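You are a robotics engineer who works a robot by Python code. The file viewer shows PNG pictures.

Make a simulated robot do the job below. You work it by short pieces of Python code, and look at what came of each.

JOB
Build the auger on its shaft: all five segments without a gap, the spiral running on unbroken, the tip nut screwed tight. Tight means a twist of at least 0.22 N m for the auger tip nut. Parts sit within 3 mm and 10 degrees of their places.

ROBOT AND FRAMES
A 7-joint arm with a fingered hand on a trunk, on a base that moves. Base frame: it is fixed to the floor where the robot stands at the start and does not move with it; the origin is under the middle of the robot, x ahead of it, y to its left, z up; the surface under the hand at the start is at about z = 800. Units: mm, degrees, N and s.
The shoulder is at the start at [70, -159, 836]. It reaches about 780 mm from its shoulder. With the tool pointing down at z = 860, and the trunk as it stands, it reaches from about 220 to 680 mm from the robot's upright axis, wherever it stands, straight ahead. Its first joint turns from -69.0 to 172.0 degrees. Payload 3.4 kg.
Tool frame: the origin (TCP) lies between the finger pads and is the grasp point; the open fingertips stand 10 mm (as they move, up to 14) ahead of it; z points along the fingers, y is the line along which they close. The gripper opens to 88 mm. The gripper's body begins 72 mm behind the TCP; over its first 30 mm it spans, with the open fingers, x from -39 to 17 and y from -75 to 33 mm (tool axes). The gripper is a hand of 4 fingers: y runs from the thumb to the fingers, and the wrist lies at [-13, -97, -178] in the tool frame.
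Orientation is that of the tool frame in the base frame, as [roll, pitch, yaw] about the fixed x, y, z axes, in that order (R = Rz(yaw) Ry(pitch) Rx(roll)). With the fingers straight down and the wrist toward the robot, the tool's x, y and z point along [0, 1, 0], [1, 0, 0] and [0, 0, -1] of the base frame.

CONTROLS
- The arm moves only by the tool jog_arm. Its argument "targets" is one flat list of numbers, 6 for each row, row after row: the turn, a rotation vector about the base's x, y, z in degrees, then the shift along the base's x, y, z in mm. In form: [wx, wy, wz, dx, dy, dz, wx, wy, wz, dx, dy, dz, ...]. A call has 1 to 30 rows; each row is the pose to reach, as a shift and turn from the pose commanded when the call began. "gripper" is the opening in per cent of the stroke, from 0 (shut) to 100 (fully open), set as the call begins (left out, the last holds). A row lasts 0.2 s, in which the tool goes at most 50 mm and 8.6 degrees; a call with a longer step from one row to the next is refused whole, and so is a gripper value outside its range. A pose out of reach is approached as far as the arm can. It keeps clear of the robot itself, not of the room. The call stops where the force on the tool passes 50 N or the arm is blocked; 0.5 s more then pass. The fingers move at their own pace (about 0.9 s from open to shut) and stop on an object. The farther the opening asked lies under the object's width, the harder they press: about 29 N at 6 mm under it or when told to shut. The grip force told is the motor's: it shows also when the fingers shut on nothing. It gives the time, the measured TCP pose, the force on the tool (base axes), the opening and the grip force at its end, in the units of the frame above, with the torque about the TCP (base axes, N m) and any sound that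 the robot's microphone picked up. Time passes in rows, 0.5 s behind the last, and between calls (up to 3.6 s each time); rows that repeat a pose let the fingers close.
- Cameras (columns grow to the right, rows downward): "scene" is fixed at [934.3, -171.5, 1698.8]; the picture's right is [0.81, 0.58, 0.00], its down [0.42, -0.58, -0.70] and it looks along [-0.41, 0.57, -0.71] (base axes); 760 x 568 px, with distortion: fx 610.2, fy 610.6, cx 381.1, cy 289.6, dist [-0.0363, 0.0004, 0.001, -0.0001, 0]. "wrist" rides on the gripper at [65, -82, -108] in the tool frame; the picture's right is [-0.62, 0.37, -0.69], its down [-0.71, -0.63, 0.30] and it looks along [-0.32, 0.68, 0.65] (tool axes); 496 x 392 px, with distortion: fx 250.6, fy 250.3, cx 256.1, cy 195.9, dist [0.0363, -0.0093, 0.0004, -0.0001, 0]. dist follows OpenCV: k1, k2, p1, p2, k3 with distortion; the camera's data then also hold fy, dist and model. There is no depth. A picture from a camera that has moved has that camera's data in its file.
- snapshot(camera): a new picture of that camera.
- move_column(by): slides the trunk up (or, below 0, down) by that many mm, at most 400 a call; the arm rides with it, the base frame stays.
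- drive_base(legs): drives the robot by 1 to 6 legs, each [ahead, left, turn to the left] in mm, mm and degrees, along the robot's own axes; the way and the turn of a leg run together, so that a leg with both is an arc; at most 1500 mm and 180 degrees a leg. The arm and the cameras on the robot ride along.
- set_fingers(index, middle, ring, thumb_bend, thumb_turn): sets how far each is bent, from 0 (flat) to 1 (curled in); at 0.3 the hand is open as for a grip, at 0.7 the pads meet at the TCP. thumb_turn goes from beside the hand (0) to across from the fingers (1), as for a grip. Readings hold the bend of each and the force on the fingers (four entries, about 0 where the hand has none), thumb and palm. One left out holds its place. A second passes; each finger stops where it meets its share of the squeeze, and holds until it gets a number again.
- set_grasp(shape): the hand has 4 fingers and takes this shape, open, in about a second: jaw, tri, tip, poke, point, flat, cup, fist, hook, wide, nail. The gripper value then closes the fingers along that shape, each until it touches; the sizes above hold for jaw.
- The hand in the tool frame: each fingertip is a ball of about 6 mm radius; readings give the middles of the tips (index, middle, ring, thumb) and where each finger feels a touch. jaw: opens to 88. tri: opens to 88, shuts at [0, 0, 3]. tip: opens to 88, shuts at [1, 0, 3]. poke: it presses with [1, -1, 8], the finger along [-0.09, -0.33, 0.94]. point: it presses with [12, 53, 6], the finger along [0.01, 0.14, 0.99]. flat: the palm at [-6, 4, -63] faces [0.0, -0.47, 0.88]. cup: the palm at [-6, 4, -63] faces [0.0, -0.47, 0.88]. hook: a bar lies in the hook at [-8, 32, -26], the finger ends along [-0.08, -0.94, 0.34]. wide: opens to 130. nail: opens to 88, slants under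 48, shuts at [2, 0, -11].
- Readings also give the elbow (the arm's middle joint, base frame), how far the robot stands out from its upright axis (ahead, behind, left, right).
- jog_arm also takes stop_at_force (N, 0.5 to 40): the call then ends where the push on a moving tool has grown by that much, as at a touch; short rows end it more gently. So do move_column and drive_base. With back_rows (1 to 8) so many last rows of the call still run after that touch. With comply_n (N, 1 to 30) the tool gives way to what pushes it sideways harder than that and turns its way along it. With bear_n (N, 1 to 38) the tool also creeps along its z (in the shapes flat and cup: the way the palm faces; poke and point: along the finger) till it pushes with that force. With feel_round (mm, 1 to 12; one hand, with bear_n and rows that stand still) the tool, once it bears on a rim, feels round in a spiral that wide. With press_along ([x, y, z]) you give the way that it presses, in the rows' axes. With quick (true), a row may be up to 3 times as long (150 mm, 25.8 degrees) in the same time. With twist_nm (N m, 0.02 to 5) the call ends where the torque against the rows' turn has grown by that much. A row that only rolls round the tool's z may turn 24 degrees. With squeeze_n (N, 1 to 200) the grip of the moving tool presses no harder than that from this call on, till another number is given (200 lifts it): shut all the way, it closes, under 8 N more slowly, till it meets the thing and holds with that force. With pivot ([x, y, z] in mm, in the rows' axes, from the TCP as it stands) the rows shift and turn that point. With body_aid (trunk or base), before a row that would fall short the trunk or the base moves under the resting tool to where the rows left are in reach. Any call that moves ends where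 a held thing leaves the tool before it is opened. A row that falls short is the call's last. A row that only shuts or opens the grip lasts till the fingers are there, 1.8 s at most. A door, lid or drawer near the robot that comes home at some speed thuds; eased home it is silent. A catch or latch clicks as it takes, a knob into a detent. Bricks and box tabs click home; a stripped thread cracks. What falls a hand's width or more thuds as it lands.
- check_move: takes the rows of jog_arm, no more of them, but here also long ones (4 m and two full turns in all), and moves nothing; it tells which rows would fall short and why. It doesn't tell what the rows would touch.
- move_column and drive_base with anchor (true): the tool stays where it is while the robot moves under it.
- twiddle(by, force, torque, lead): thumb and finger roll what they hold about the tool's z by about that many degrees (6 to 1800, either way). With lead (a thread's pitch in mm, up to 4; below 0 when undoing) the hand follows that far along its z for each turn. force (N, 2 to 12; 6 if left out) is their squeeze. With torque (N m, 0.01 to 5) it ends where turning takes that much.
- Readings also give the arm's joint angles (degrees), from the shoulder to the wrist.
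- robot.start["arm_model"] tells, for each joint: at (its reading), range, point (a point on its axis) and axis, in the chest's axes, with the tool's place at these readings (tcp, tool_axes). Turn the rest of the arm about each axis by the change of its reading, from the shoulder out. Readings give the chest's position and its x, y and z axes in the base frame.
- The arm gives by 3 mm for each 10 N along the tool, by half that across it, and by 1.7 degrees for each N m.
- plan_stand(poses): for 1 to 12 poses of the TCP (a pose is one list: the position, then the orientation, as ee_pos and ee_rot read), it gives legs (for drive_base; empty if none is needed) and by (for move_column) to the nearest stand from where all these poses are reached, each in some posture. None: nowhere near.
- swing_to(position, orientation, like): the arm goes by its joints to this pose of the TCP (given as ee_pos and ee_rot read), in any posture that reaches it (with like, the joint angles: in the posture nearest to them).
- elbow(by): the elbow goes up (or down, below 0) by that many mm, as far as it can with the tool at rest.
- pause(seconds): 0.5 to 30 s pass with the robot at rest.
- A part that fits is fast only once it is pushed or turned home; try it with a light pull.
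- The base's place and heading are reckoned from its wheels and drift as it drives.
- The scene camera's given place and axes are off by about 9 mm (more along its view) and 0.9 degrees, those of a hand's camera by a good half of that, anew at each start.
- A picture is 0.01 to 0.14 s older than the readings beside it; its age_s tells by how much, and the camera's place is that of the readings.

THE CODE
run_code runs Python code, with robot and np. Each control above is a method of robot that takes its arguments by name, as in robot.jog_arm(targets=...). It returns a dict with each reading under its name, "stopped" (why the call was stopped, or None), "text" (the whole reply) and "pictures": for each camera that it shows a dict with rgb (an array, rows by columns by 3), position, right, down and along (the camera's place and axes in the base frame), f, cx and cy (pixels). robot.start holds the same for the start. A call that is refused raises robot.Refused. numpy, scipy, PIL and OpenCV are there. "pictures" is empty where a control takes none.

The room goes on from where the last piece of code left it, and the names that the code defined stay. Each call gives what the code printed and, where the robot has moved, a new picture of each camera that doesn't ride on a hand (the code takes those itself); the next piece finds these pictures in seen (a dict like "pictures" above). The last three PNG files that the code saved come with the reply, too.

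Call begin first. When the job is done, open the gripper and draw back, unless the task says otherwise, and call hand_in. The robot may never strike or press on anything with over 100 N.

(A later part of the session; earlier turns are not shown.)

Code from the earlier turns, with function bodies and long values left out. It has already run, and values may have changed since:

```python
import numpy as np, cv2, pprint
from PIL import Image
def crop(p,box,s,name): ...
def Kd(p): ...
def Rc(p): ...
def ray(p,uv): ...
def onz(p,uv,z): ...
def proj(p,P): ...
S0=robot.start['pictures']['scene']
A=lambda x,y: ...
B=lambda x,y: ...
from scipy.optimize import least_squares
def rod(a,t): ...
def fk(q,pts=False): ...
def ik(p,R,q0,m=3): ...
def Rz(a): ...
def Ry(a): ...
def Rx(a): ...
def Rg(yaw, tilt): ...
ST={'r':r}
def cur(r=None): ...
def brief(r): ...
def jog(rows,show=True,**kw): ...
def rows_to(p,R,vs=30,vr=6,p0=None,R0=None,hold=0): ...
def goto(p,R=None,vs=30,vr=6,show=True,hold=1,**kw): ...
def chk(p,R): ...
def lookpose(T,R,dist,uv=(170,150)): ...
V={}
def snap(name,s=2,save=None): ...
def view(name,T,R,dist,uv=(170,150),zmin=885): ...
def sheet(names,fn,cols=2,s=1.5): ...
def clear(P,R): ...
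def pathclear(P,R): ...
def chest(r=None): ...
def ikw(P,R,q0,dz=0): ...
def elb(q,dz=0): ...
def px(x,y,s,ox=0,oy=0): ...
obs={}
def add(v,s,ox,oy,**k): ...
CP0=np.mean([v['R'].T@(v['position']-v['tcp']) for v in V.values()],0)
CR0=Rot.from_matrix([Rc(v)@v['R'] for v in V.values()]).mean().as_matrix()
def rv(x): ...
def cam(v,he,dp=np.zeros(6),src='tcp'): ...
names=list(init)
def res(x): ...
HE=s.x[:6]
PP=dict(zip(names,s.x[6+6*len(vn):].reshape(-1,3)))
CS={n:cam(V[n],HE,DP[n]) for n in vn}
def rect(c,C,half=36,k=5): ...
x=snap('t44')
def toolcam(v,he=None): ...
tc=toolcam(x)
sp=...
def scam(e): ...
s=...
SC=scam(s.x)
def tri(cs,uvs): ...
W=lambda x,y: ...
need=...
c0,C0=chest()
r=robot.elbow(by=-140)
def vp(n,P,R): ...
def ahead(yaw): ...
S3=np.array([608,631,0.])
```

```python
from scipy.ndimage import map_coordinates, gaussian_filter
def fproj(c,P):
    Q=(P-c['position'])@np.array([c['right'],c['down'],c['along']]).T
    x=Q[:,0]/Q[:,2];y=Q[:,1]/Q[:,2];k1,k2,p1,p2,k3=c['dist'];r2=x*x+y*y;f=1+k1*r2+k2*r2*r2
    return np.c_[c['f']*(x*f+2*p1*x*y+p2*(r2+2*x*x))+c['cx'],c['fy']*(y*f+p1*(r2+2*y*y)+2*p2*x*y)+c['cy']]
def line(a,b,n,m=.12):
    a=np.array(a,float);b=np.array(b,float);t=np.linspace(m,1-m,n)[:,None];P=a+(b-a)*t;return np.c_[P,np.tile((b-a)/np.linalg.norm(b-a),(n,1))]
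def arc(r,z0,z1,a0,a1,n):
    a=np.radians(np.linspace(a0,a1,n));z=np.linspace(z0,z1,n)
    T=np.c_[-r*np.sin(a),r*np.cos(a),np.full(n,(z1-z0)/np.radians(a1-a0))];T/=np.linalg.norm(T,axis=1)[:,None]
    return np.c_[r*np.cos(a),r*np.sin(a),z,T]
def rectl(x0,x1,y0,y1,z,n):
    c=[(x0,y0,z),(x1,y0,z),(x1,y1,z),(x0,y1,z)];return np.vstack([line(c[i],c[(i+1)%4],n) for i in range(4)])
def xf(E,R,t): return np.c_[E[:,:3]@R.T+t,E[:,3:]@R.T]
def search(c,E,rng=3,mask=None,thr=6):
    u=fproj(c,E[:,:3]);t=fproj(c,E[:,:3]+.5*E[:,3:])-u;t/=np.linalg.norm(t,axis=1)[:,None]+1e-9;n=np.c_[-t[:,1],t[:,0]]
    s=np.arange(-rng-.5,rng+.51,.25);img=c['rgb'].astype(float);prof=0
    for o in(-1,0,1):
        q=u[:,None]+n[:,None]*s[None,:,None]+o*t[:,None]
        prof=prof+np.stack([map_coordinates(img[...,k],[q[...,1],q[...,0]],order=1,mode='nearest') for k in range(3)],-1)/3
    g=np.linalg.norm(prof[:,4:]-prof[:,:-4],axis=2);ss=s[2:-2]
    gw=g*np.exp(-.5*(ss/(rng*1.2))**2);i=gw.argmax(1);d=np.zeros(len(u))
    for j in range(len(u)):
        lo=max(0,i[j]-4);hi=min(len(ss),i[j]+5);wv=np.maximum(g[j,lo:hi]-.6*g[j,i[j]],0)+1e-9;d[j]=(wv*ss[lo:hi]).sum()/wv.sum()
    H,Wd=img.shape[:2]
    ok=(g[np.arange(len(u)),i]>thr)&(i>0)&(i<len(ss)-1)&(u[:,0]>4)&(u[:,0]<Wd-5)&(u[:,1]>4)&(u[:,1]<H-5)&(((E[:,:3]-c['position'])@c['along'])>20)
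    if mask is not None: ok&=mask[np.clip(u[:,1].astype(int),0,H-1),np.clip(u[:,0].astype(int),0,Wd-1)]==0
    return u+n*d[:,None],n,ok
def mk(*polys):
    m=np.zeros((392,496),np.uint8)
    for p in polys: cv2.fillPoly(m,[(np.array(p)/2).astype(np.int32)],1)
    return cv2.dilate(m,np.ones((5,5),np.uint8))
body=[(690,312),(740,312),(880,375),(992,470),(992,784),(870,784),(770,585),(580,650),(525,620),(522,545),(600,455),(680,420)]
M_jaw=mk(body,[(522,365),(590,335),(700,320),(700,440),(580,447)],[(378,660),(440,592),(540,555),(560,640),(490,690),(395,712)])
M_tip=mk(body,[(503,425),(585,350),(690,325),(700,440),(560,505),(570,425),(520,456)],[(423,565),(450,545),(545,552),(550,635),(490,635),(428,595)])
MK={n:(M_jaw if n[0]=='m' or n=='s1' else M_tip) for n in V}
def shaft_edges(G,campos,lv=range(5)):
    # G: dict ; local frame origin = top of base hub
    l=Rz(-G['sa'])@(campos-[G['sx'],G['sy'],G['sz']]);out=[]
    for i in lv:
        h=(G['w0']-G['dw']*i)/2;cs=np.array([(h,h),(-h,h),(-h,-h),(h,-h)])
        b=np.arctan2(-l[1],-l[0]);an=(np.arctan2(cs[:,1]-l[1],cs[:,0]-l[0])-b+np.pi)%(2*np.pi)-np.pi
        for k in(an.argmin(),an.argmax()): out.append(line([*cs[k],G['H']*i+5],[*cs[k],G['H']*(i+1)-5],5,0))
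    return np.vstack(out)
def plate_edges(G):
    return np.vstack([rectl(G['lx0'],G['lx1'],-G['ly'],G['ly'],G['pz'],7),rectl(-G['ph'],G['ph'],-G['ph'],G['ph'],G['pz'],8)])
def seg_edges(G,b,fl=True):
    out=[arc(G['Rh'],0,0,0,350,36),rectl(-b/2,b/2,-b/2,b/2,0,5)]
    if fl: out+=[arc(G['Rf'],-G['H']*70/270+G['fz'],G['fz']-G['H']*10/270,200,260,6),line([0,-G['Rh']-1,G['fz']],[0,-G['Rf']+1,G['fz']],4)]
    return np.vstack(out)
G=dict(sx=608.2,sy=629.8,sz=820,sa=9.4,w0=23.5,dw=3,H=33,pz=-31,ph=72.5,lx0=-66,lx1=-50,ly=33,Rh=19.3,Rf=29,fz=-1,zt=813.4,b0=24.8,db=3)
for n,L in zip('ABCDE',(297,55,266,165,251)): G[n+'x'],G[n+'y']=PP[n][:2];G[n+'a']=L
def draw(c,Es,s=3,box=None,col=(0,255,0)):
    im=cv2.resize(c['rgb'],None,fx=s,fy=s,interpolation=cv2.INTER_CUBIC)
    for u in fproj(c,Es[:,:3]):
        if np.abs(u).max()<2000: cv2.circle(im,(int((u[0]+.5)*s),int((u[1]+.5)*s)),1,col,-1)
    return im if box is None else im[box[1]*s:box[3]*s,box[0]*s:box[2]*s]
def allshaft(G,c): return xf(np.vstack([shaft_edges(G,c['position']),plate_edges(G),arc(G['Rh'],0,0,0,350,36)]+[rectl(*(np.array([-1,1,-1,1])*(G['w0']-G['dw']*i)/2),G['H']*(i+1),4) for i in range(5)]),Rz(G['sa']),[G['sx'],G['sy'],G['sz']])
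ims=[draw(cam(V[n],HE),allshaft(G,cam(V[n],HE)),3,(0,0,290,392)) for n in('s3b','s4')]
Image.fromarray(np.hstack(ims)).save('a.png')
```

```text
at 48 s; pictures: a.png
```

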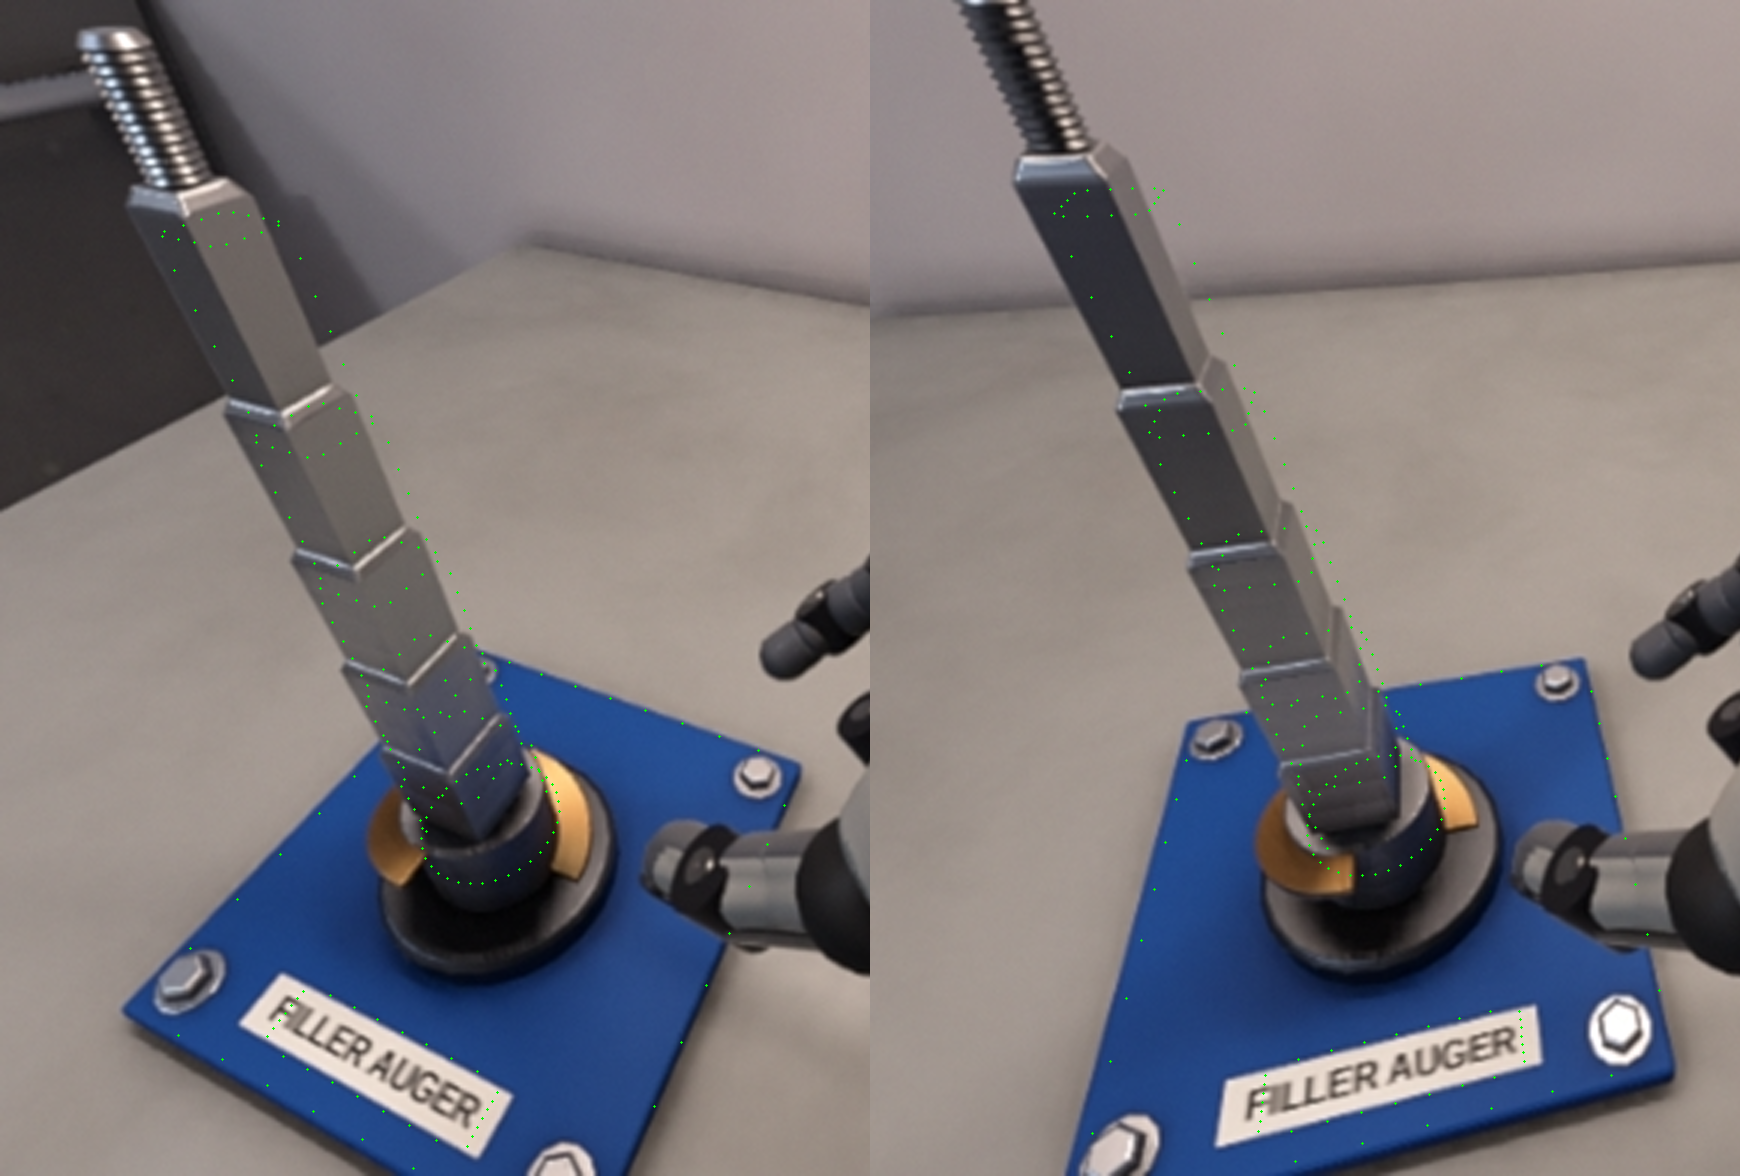

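```python
o2={}
def add2(v,s,ox,oy,**k):
    for n,(x,y) in k.items(): o2[(v,n)]=px(x,y,s,ox,oy)
add2('s3b',3,0,0,lBL=(278,974),lFL=(239,1023),lFR=(479,1159),lBR=(513,1097),r4=(185,215),r3=(286,427),r2=(356,578),r1=(409,690),r0=(451,779),rb=(482,843),tip=(112,36),q4=(129,206),q3=(224,412),q2=(291,560),q1=(343,672),q0=(382,757),pFL=(122,1010),pBR=(801,764))
add2('s4',3,870,0,lBL=(1226,1080),lFL=(1215,1146),lFR=(1543,1063),lBR=(1536,1006),r4=(1108,178),r3=(1207,400),r2=(1282,556),r1=(1333,672),r0=(1371,763),q4=(1014,182),q3=(1116,410),q2=(1188,571),q1=(1240,685),q0=(1280,776),pBL=(1187,720),pBR=(1585,658),pFR=(1674,1072))
add2('s2',1.3,0,0,lBL=(156,446),lFL=(141,464),lBR=(241,497),pFL=(98,461),tip=(135,182))
add2('s3',1.3,645,0,lBL=(800,386),lFL=(781,394),lFR=(801,496),lBR=(821,486),pFL=(763,368),pBL=(919,298),tip=(755,139))
add2('s5',1.3,645,510,pBL=(722,877),pBR=(906,772),lBL=(862,988),lFL=(884,1014))
add2('s1',4,-80,0,lBL=(254,1032),lFL=(209,1076),lFR=(455,1192),lBR=(492,1141),pFL=(86,1062),pFR=(548,1280),pBR=(826,857),tip=(107,75))
G.update(ch=2.,tz=185.)
def spt(G,n):
    sg=1 if n[-1]=='L' else -1
    if n[0]=='l': P=[G['lx1'] if n[1]=='B' else G['lx0'],sg*G['ly'],G['pz']]
    elif n[0]=='p': P=[G['ph']*(1 if n[1]=='B' else -1),sg*G['ph'],G['pz']]
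    elif n=='tip': P=[0,0,G['tz']]
    elif n=='rb': P=[-G['w0']/2,-G['w0']/2,0]
    else:
        i=int(n[1]);h=(G['w0']-G['dw']*i)/2;P=[-h,-h if n[0]=='r' else h,G['H']*(i+1)-G['ch']]
    return Rz(G['sa'])@P+[G['sx'],G['sy'],G['sz']]
vn=list(V); keys=['sx','sy','sz','sa','w0','dw','H','pz','ph','lx0','lx1','ly','tz']; nv=6+6*len(vn)
def res(x):
    he=x[:6];dp=x[6:nv].reshape(-1,6);P=x[nv:nv+27].reshape(-1,3);g=dict(G);g.update(zip(keys,x[nv+27:]))
    cs={n:cam(V[n],he,dp[i]) for i,n in enumerate(vn)}
    return np.concatenate([(fproj(cs[v],P[[names.index(n)]])[0]-u)/0.4 for (v,n),u in obs.items()]+[(fproj(cs[v],spt(g,n)[None])[0]-u)/.6 for (v,n),u in o2.items()]+[he[:3]/4,he[3:6]/.5,(dp/[1,1,1,.2,.2,.2]).ravel(),(P[:5,2]-P[:5,2].mean())/.05,(P[6:,2]-P[6:,2].mean())/.05])
s=least_squares(res,np.r_[np.zeros(nv),np.ravel([PP[n] for n in names]),[G[k] for k in keys]],loss='soft_l1',f_scale=2)
HE=s.x[:6]; DP=dict(zip(vn,s.x[6:nv].reshape(-1,6))); PP=dict(zip(names,s.x[nv:nv+27].reshape(-1,3))); G.update(zip(keys,s.x[nv+27:]))
print(HE,PP,DP,np.sqrt(np.mean(s.fun**2))); print({k:round(G[k],2) for k in keys})
for n in 'ABCDE': G[n+'x'],G[n+'y'],G['zt']=PP[n]
ims=[draw(cam(V[n],HE,DP[n]),allshaft(G,cam(V[n],HE)),3,(0,0,290,392)) for n in('s3','s5')]
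Image.fromarray(np.hstack(ims)).save('a.png')
```

```text
[ 2.   1.8  2.8  0.2  0.2 -0.2] {'A': array([722.9, 235.2, 812.1]), 'B': array([597.5, 417.9, 812.1]), 'C': array([707.2, 405.5, 812.1]), 'D': array([633.5, 222.4, 812.1]), 'E': array([631.3, 313. , 812.1]), 'N': array([709. , 333.1, 819.7]), 'c1': array([741.7, 490.7, 779. ]), 'c2': array([790. , 195.3, 779. ]), 'c3': array([573.7, 159.7, 779. ])} {'m0': array([ 0.1,  0.5, -0.3,  0. ,  0. , -0.1]), 'm1': array([ 0.3,  0.5, -0.9, -0.1, -0. , -0. ]), 'm2': array([-0.4, -0.7,  0.1, -0. ,  0. , -0. ]), 'm3': array([-0.3, -1. ,  0.5, -0.1,  0. ,  0. ]), 'm4': array([0.4, 0.5, 0.7, 0. , 0.1, 0.1]), 's1': array([-0.8,  0.2, -0.5, -0. ,  0.1,  0. ]), 's2': array([-0.1,  0.3, -0.5,  0.1, -0. ,  0.2]), 's3': array([-0. ,  0.4,  0.8, -0. , -0.1,  0. ]), 's3b': array([-0.2, -1. ,  0.5,  0.3, -0.1, -0. ]), 's4': array([ 1. , -0.4, -0.2,  0. ,  0.1,  0. ]), 's5': array([ 0. ,  0.5, -0.1, -0. , -0. , -0.2])} 0.9324859041741864
{'sx': np.float64(606.65), 'sy': np.float64(631.24), 'sz': np.float64(832.7), 'sa': np.float64(9.09), 'w0': np.float64(21.28), 'dw': np.float64(2.7), 'H': np.float64(31.64), 'pz': np.float64(-41.9), 'ph': np.float64(73.04), 'lx0': np.float64(-63.72), 'lx1': np.float64(-50.02), 'ly': np.float64(39.86), 'tz': np.float64(174.8)}
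at 48 s; pictures: a.png
```

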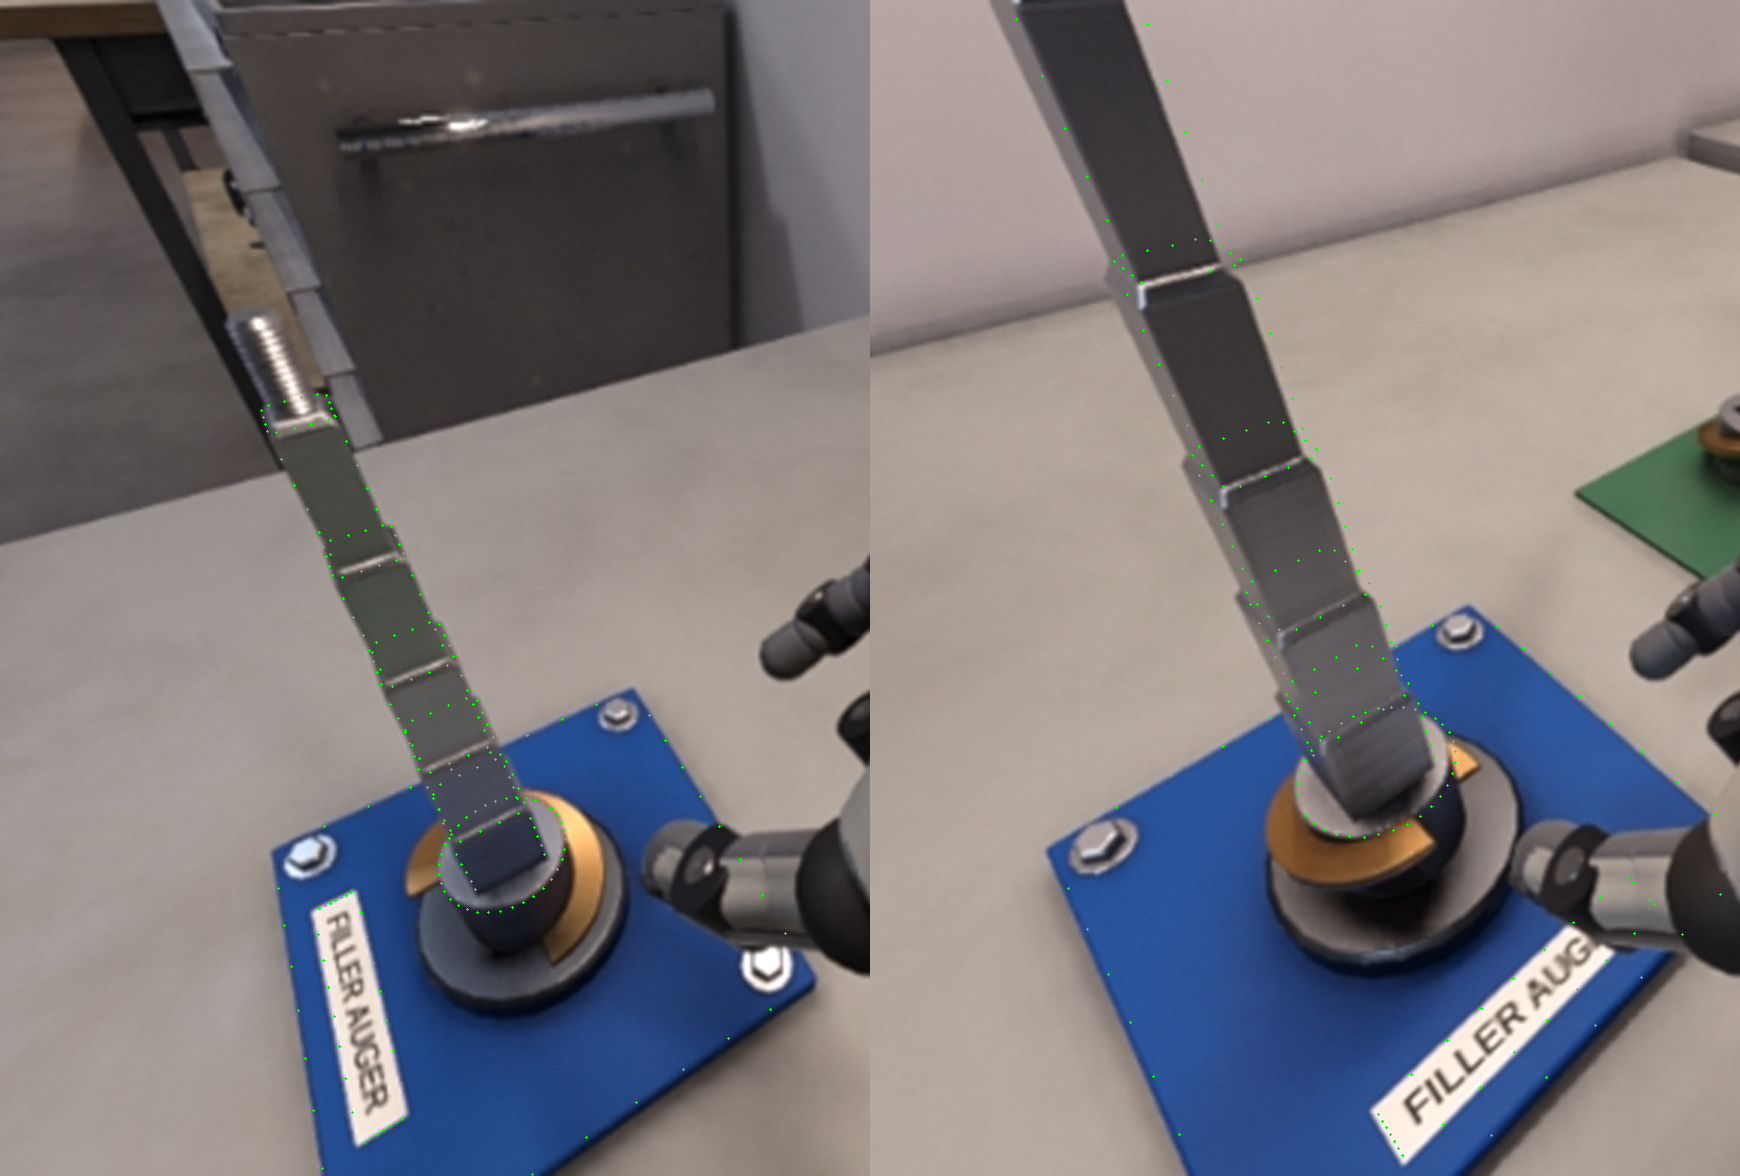

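```python
def view_edges(G,n,cpos):
    out=[]
    if n[0]=='s':
        l=Rz(-G0['sa'])@(cpos-[G0['sx'],G0['sy'],G0['sz']]);ph=G['ph'];pz=G['pz']
        E=[shaft_edges(G,cpos),rectl(G['lx0'],G['lx1'],-G['ly'],G['ly'],pz,7)]
        if l[0]<ph: E+=[line([ph,-ph,pz],[ph,-25,pz],5),line([ph,25,pz],[ph,ph,pz],5)]
        if l[1]<ph: E+=[line([-ph,ph,pz],[0,ph,pz],6)]
        out.append(xf(np.vstack(E),Rz(G['sa']),[G['sx'],G['sy'],G['sz']]))
    if n[0]=='m' or n in('s1','s5'):
        for i,k in enumerate('ABCDE'):
            out.append(xf(seg_edges(G,G['b0']-G['db']*i),Rz(G[k+'a']),[G[k+'x'],G[k+'y'],G['zt']]))
    return np.vstack(out)
keys=['sx','sy','sa','w0','dw','pz','ph','lx0','lx1','ly','Rh','Rf','fz','zt','b0','db']+[k+j for k in 'ABCDE' for j in 'xya']
G['w0']=22; G['dw']=2.9
for rng in (3,2,1.5):
    G0=dict(G);cp={n:cam(V[n],HE,DP[n])['position'] for n in vn}
    M={n:search(cam(V[n],HE,DP[n]),view_edges(G,n,cp[n]),rng,MK[n],8) for n in vn}
    def res(x):
        he=x[:6];dp=x[6:nv].reshape(-1,6);g=dict(G);g.update(zip(keys,x[nv:]));o=[]
        for i,n in enumerate(vn):
            c=cam(V[n],he,dp[i]);u,nn,ok=M[n];o.append(((fproj(c,view_edges(g,n,cp[n])[:,:3])-u)*nn).sum(1)[ok]/.4)
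        return np.concatenate(o+[he[:3]/4,he[3:6]/.5,(dp/[1,1,1,.2,.2,.2]).ravel()])
    s=least_squares(res,np.r_[HE,np.ravel([DP[n] for n in vn]),[G[k] for k in keys]],loss='soft_l1',f_scale=1.,max_nfev=12)
    HE=s.x[:6]; DP=dict(zip(vn,s.x[6:nv].reshape(-1,6)));G.update(zip(keys,s.x[nv:]));print(rng,len(s.fun),np.median(abs(s.fun))*.4)
print(HE.round(2).tolist(),DP); print({k:round(float(G[k]),2) for k in G})
ims=[draw(cam(V[n],HE,DP[n]),view_edges(G,n,cp[n]),3,(0,0,290,392)) for n in('m2','s5')]
Image.fromarray(np.hstack(ims)).save('a.png')
```

```text
3 2181 0.14188722496922823
2 2197 0.13353016223862613
1.5 2203 0.1279895901169108
[2.5, 2.16, -0.31, 0.33, 0.43, -0.08] {'m0': array([ 0.5,  0.7, -0. , -0. ,  0.2, -0.1]), 'm1': array([-0.2,  0.3,  0.5, -0. ,  0. , -0.1]), 'm2': array([-0.2, -0.6,  0.6, -0.1,  0.2, -0.1]), 'm3': array([ 0.2, -0.7,  0.9, -0.2,  0. , -0.1]), 'm4': array([ 1.5, -0.6,  0. , -0.2,  0.3, -0.2]), 's1': array([-0.5, -0.7, -0.6,  0. ,  0. ,  0.2]), 's2': array([-0.9, -0. ,  0.1,  0.1, -0.2,  0.1]), 's3': array([-0.3,  1.2, -0.5,  0.1, -0.1,  0.1]), 's3b': array([0. , 0.2, 0.4, 0. , 0.1, 0.2]), 's4': array([ 0.4,  0.2, -0.4,  0. , -0.1,  0. ]), 's5': array([-0.1,  0.2, -1.2, -0.1, -0.4, -0.1])}
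{'sx': 606.95, 'sy': 631.64, 'sz': 832.7, 'sa': 9.45, 'w0': 22.76, 'dw': 2.94, 'H': 31.64, 'pz': -42.31, 'ph': 73.72, 'lx0': -65.16, 'lx1': -50.78, 'ly': 40.22, 'Rh': 19.12, 'Rf': 28.66, 'fz': 0.59, 'zt': 815.98, 'b0': 24.9, 'db': 2.95, 'Ax': 722.9, 'Ay': 234.84, 'Aa': 298.49, 'Bx': 598.25, 'By': 416.49, 'Ba': 55.39, 'Cx': 707.81, 'Cy': 405.19, 'Ca': 266.2, 'Dx': 634.02, 'Dy': 222.17, 'Da': 165.61, 'Ex': 631.71, 'Ey': 313.12, 'Ea': 251.2, 'ch': 2.0, 'tz': 174.8}
at 48 s; pictures: a.png
```

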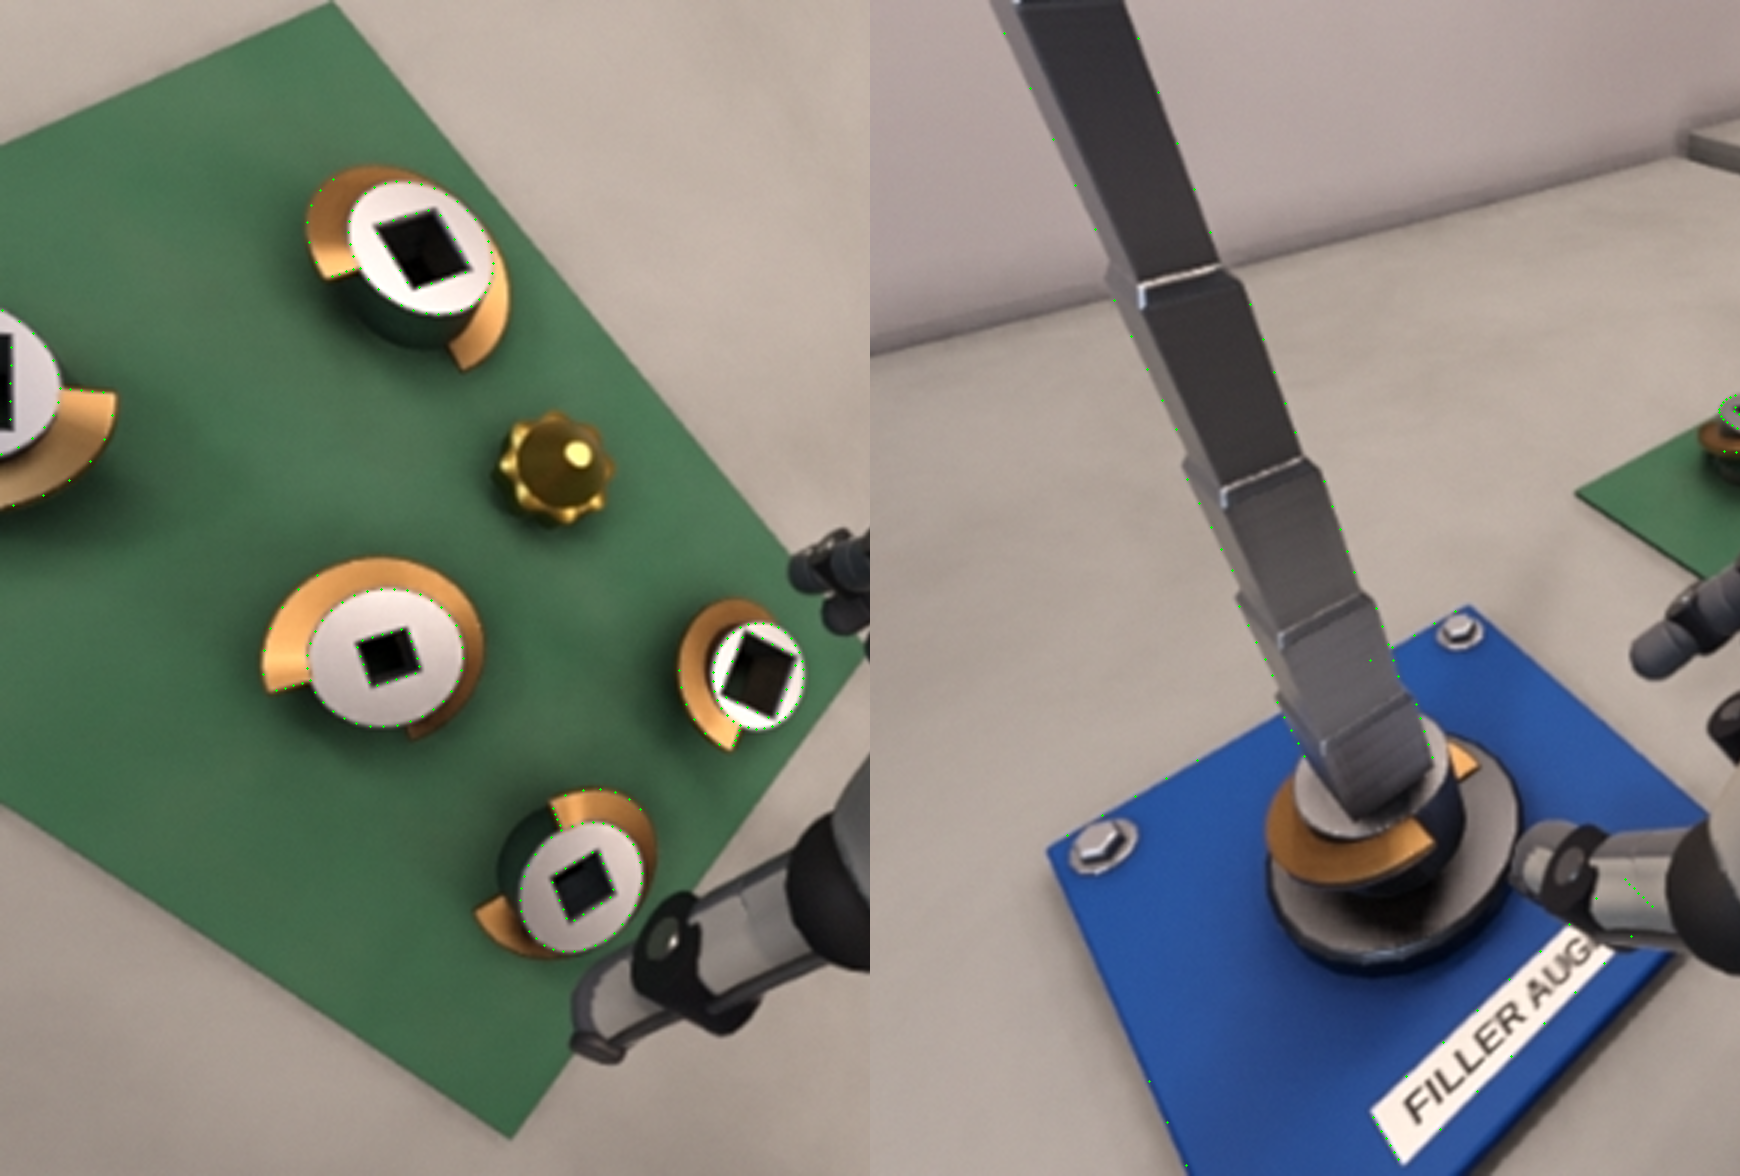

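```python
SH=np.array([G['sx'],G['sy']])
def safe(P,R,cmin=25,zmin=830,**kw):
    c=pathclear(P,R); t=chk(P,R)
    if c[0]<cmin or c[1]<zmin or 'would fall short' in t: raise RuntimeError(f'unsafe {c} {t[:260]}')
    return goto(P,R,**kw)
safe([590,550,910],Rg(-20,45))
safe([620,450,930],Rg(10,30))
safe([G['Ex'],G['Ey'],860],Rg(9,0),gripper=16)
r=goto([G['Ex'],G['Ey'],838],Rg(9,0),hold=3); print(r['fingertips'])
r=jog([[0,0,0,0,0,-i] for i in range(1,22)],stop_at_force=2.5); print(r['fingertips'],r['finger forces'])
r=robot.pause(seconds=.6); ST['r']=r; brief(r); print(r['fingertips'])
snap('e1',2,'a.png')
```

```text
ee_pos [589.6, 550.8, 909.3] | ee_rot [-179.9, -45.1, 70.0] | contact_f [0.0, -0.7, 1.0] | ft_torque [-0.02, 0.04, 0.01] | opening 37.8 | gripper_f 0.0 | stopped None | q [117.2, 40.5, 50.7, 136.1, 26.2, 62.6, -13.4]
ee_pos [621.5, 450.2, 932.4] | ee_rot [-179.9, -30.0, 99.8] | contact_f [0.8, 0.3, 0.3] | ft_torque [0.04, 0.0, 0.02] | opening 37.8 | gripper_f 0.0 | stopped None | q [153.2, 39.8, 11.7, 124.5, 60.6, 5.8, -71.9]
ee_pos [630.7, 315.7, 860.0] | ee_rot [179.9, 0.1, 99.3] | contact_f [-0.2, 0.1, 0.2] | ft_torque [0.02, 0.0, 0.01] | opening 12.9 | gripper_f 0.1 | stopped None | q [152.6, 39.6, -0.9, 124.6, 47.0, 21.3, -82.0]
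ee_pos [632.9, 311.9, 837.5] | ee_rot [179.9, 0.1, 98.8] | contact_f [0.3, -0.6, -1.6] | ft_torque [0.0, -0.02, -0.01] | opening 12.9 | gripper_f 0.0 | stopped None | q [147.9, 43.8, 1.2, 123.5, 41.8, 24.3, -80.3]
[[1.3, 12.3, 4.1], [-6.8, -3.2, -39.8], [-21.6, -6.9, -47.0], [-0.1, -13.6, 1.6]]
ee_pos [631.6, 309.7, 815.1] | ee_rot [179.9, 0.1, 98.8] | contact_f [0.0, 0.2, -0.3] | ft_torque [0.01, -0.01, -0.01] | opening 12.9 | gripper_f 0.0 | stopped None | q [142.9, 47.3, 3.7, 122.5, 36.7, 26.8, -78.6]
[[1.3, 12.3, 4.1], [-6.8, -3.2, -39.8], [-21.6, -6.9, -47.0], [-0.1, -13.6, 1.6]] [0.0, 0.0, 0.1, 0.1, 0.0, 0.0]
ee_pos [631.4, 309.9, 814.9] | ee_rot [179.9, 0.1, 98.8] | contact_f [0.6, 0.6, -0.5] | ft_torque [0.01, -0.03, 0.0] | opening 12.9 | gripper_f 0.0 | stopped None | q [142.8, 47.3, 3.7, 122.6, 36.6, 26.8, -78.6]
[[1.3, 12.3, 4.1], [-6.8, -3.2, -39.8], [-21.6, -6.9, -47.0], [-0.1, -13.6, 1.6]]
at 60 s; pictures: scene, a.png
```

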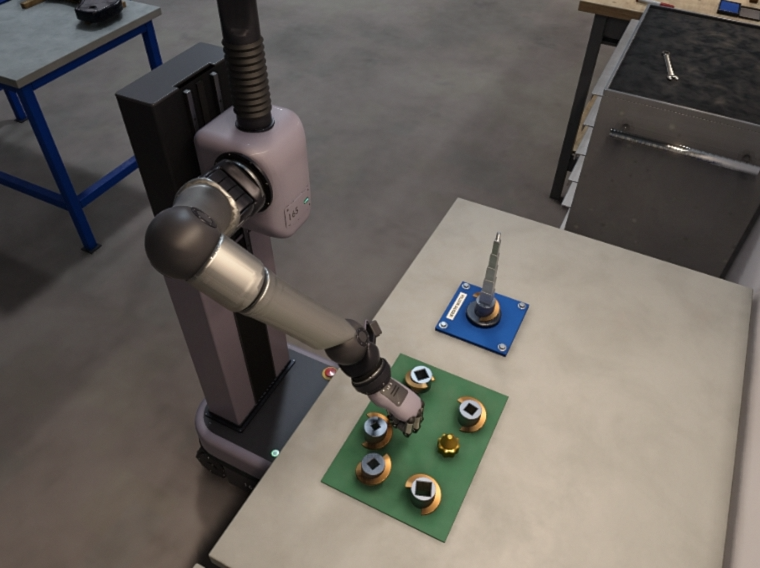

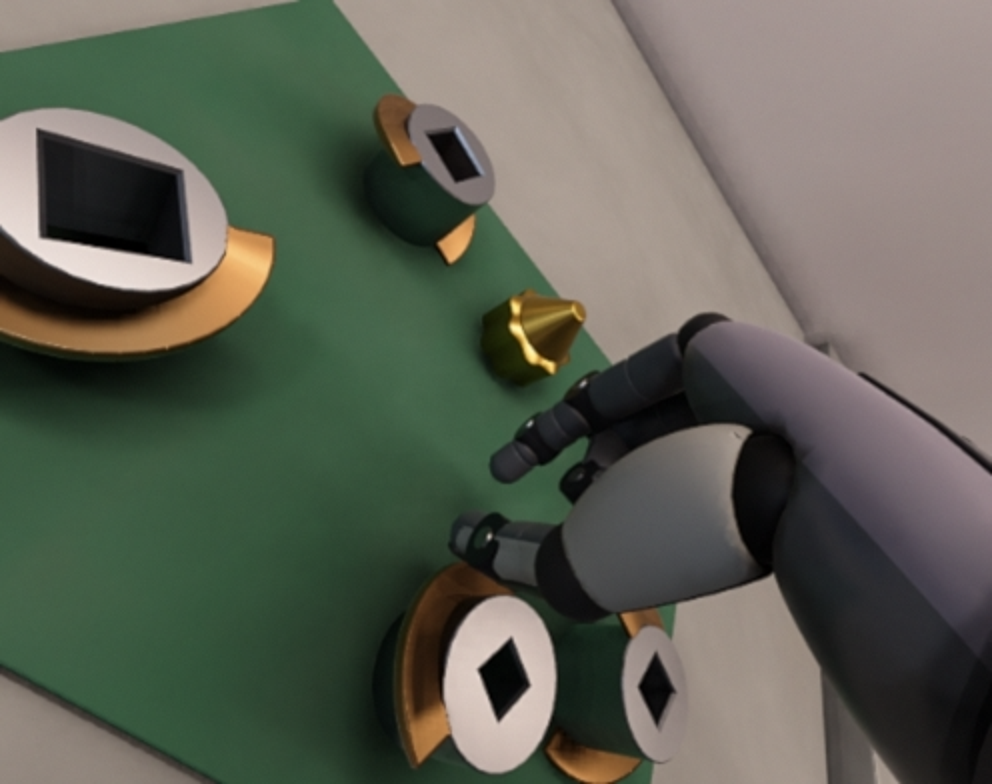

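```python
c=cam(V['e1'],HE)
Es=np.vstack([xf(seg_edges(G,G['b0']-G['db']*i),Rz(G[k+'a']),[G[k+'x'],G[k+'y'],G['zt']]) for i,k in enumerate('ABCDE')])
Image.fromarray(draw(c,Es,3)).save('a.png')
print(onz(c,[px(503,680,2)],816), onz(SC,[(377,426)],816), onz(SC,[(403.5,423)],816))
crop(seen['scene'],(310,340,520,550),5,'b.png')
```

```text
[[595.8 279.7 816. ]] [[599.5 280.8 816. ]] [[632. 312. 816.]]
at 60 s; pictures: a.png, b.png
```

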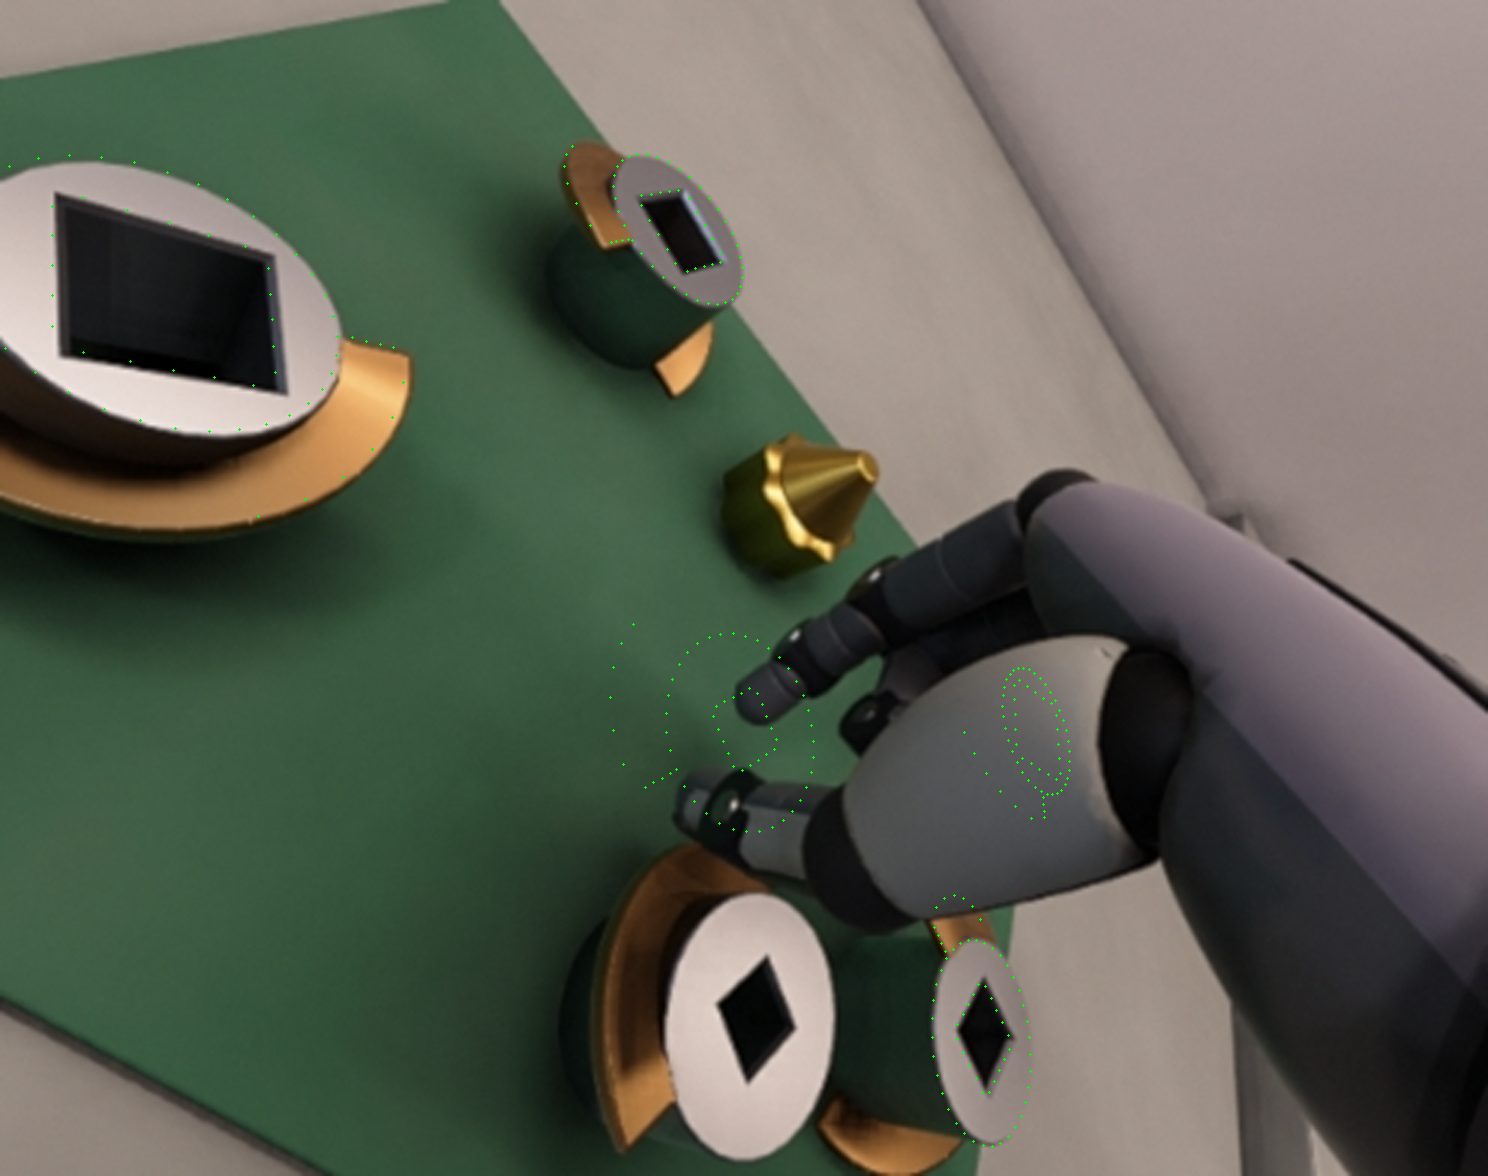

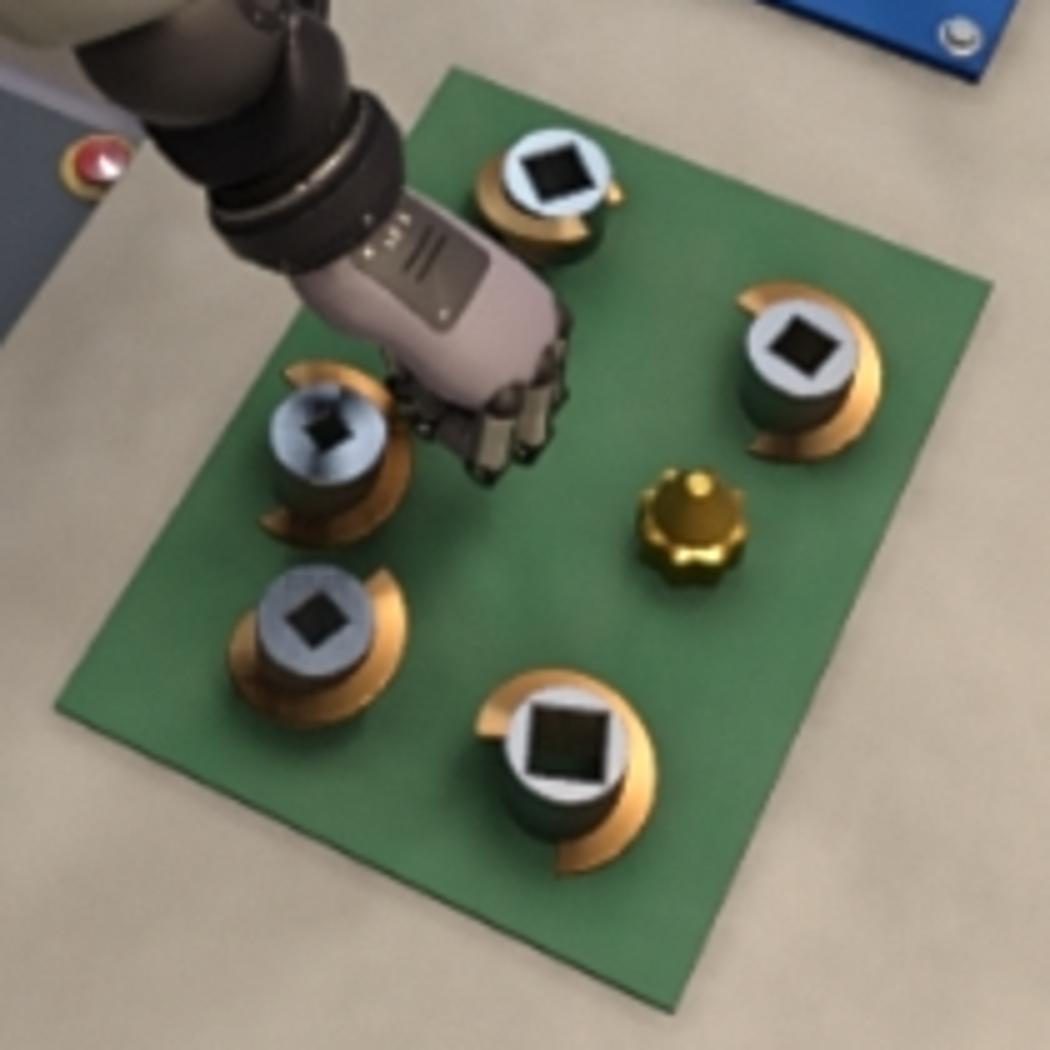

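```python
goto([631,310,850],Rg(9,0))
goto([655,345,850],Rg(9,0),hold=2); snap('e2')
goto([655,345,808],Rg(9,0),vs=8,hold=2,stop_at_force=4)
r=jog([[0,0,0,0,0,-i] for i in range(1,24)],stop_at_force=2.5); print(r['fingertips'],r['finger forces'])
r=robot.pause(seconds=.6); ST['r']=r; brief(r); print(r['fingertips']); print([k for k in r])
snap('e3'); sheet(['e2','e3'],'a.png',2,2)
```

```text
ee_pos [631.9, 310.3, 849.0] | ee_rot [179.9, 0.0, 98.8] | contact_f [0.1, 0.5, 0.0] | ft_torque [-0.03, -0.01, -0.02] | opening 12.9 | gripper_f 0.1 | stopped None | q [150.9, 42.4, -0.4, 124.4, 44.3, 23.0, -81.5]
ee_pos [655.3, 347.2, 850.9] | ee_rot [179.8, 0.0, 99.3] | contact_f [0.3, -1.0, -0.6] | ft_torque [0.0, -0.04, 0.0] | opening 13.0 | gripper_f 0.0 | stopped None | q [144.1, 35.3, 7.0, 119.3, 49.3, 22.4, -79.1]
ee_pos [653.3, 342.6, 809.8] | ee_rot [-179.6, 0.3, 98.8] | contact_f [0.0, -0.6, 0.4] | ft_torque [-0.01, 0.0, 0.0] | opening 13.0 | gripper_f 0.1 | stopped None | q [135.3, 40.2, 11.1, 117.2, 41.1, 26.7, -76.0]
ee_pos [655.0, 341.4, 793.7] | ee_rot [-179.6, 0.2, 98.8] | contact_f [0.3, 0.1, -0.8] | ft_torque [0.0, -0.02, 0.01] | opening 14.3 | gripper_f 0.0 | stopped stopped in row 18: the force on the tool changed by as much as was asked; the commanded pose now lies on the row's line, as far along as the tool got | q [131.5, 41.5, 12.8, 116.0, 37.7, 27.8, -74.4]
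[[0.9, 13.0, 2.8], [-6.8, -3.2, -39.8], [-21.6, -6.9, -47.0], [-0.1, -13.6, 1.6]] [0.1, 0.1, 0.0, 0.1, 0.0, 0.1]
ee_pos [655.2, 341.4, 793.7] | ee_rot [-179.6, 0.3, 98.8] | contact_f [-0.4, 0.4, 1.3] | ft_torque [-0.02, -0.02, 0.03] | opening 14.9 | gripper_f 0.0 | stopped None | q [131.5, 41.4, 12.8, 116.0, 37.7, 27.8, -74.4]
[[0.9, 13.0, 2.8], [-6.8, -3.2, -39.8], [-21.6, -6.9, -47.0], [-0.1, -13.6, 1.6]]
['stopped', 'text', 'time', 'ee_pos', 'ee_rot', 'contact_force', 'mean force', 'ft_torque', 'opening', 'gripper_force', 'shape', 'bend', 'finger forces', 'fingertips', 'joint angles', 'elbow', 'trunk travel left (down, up)', 'robot x, y, heading', 'stands out', 'chest position', 'chest axes', 'pictures']
at 70 s; pictures: scene, a.png
```

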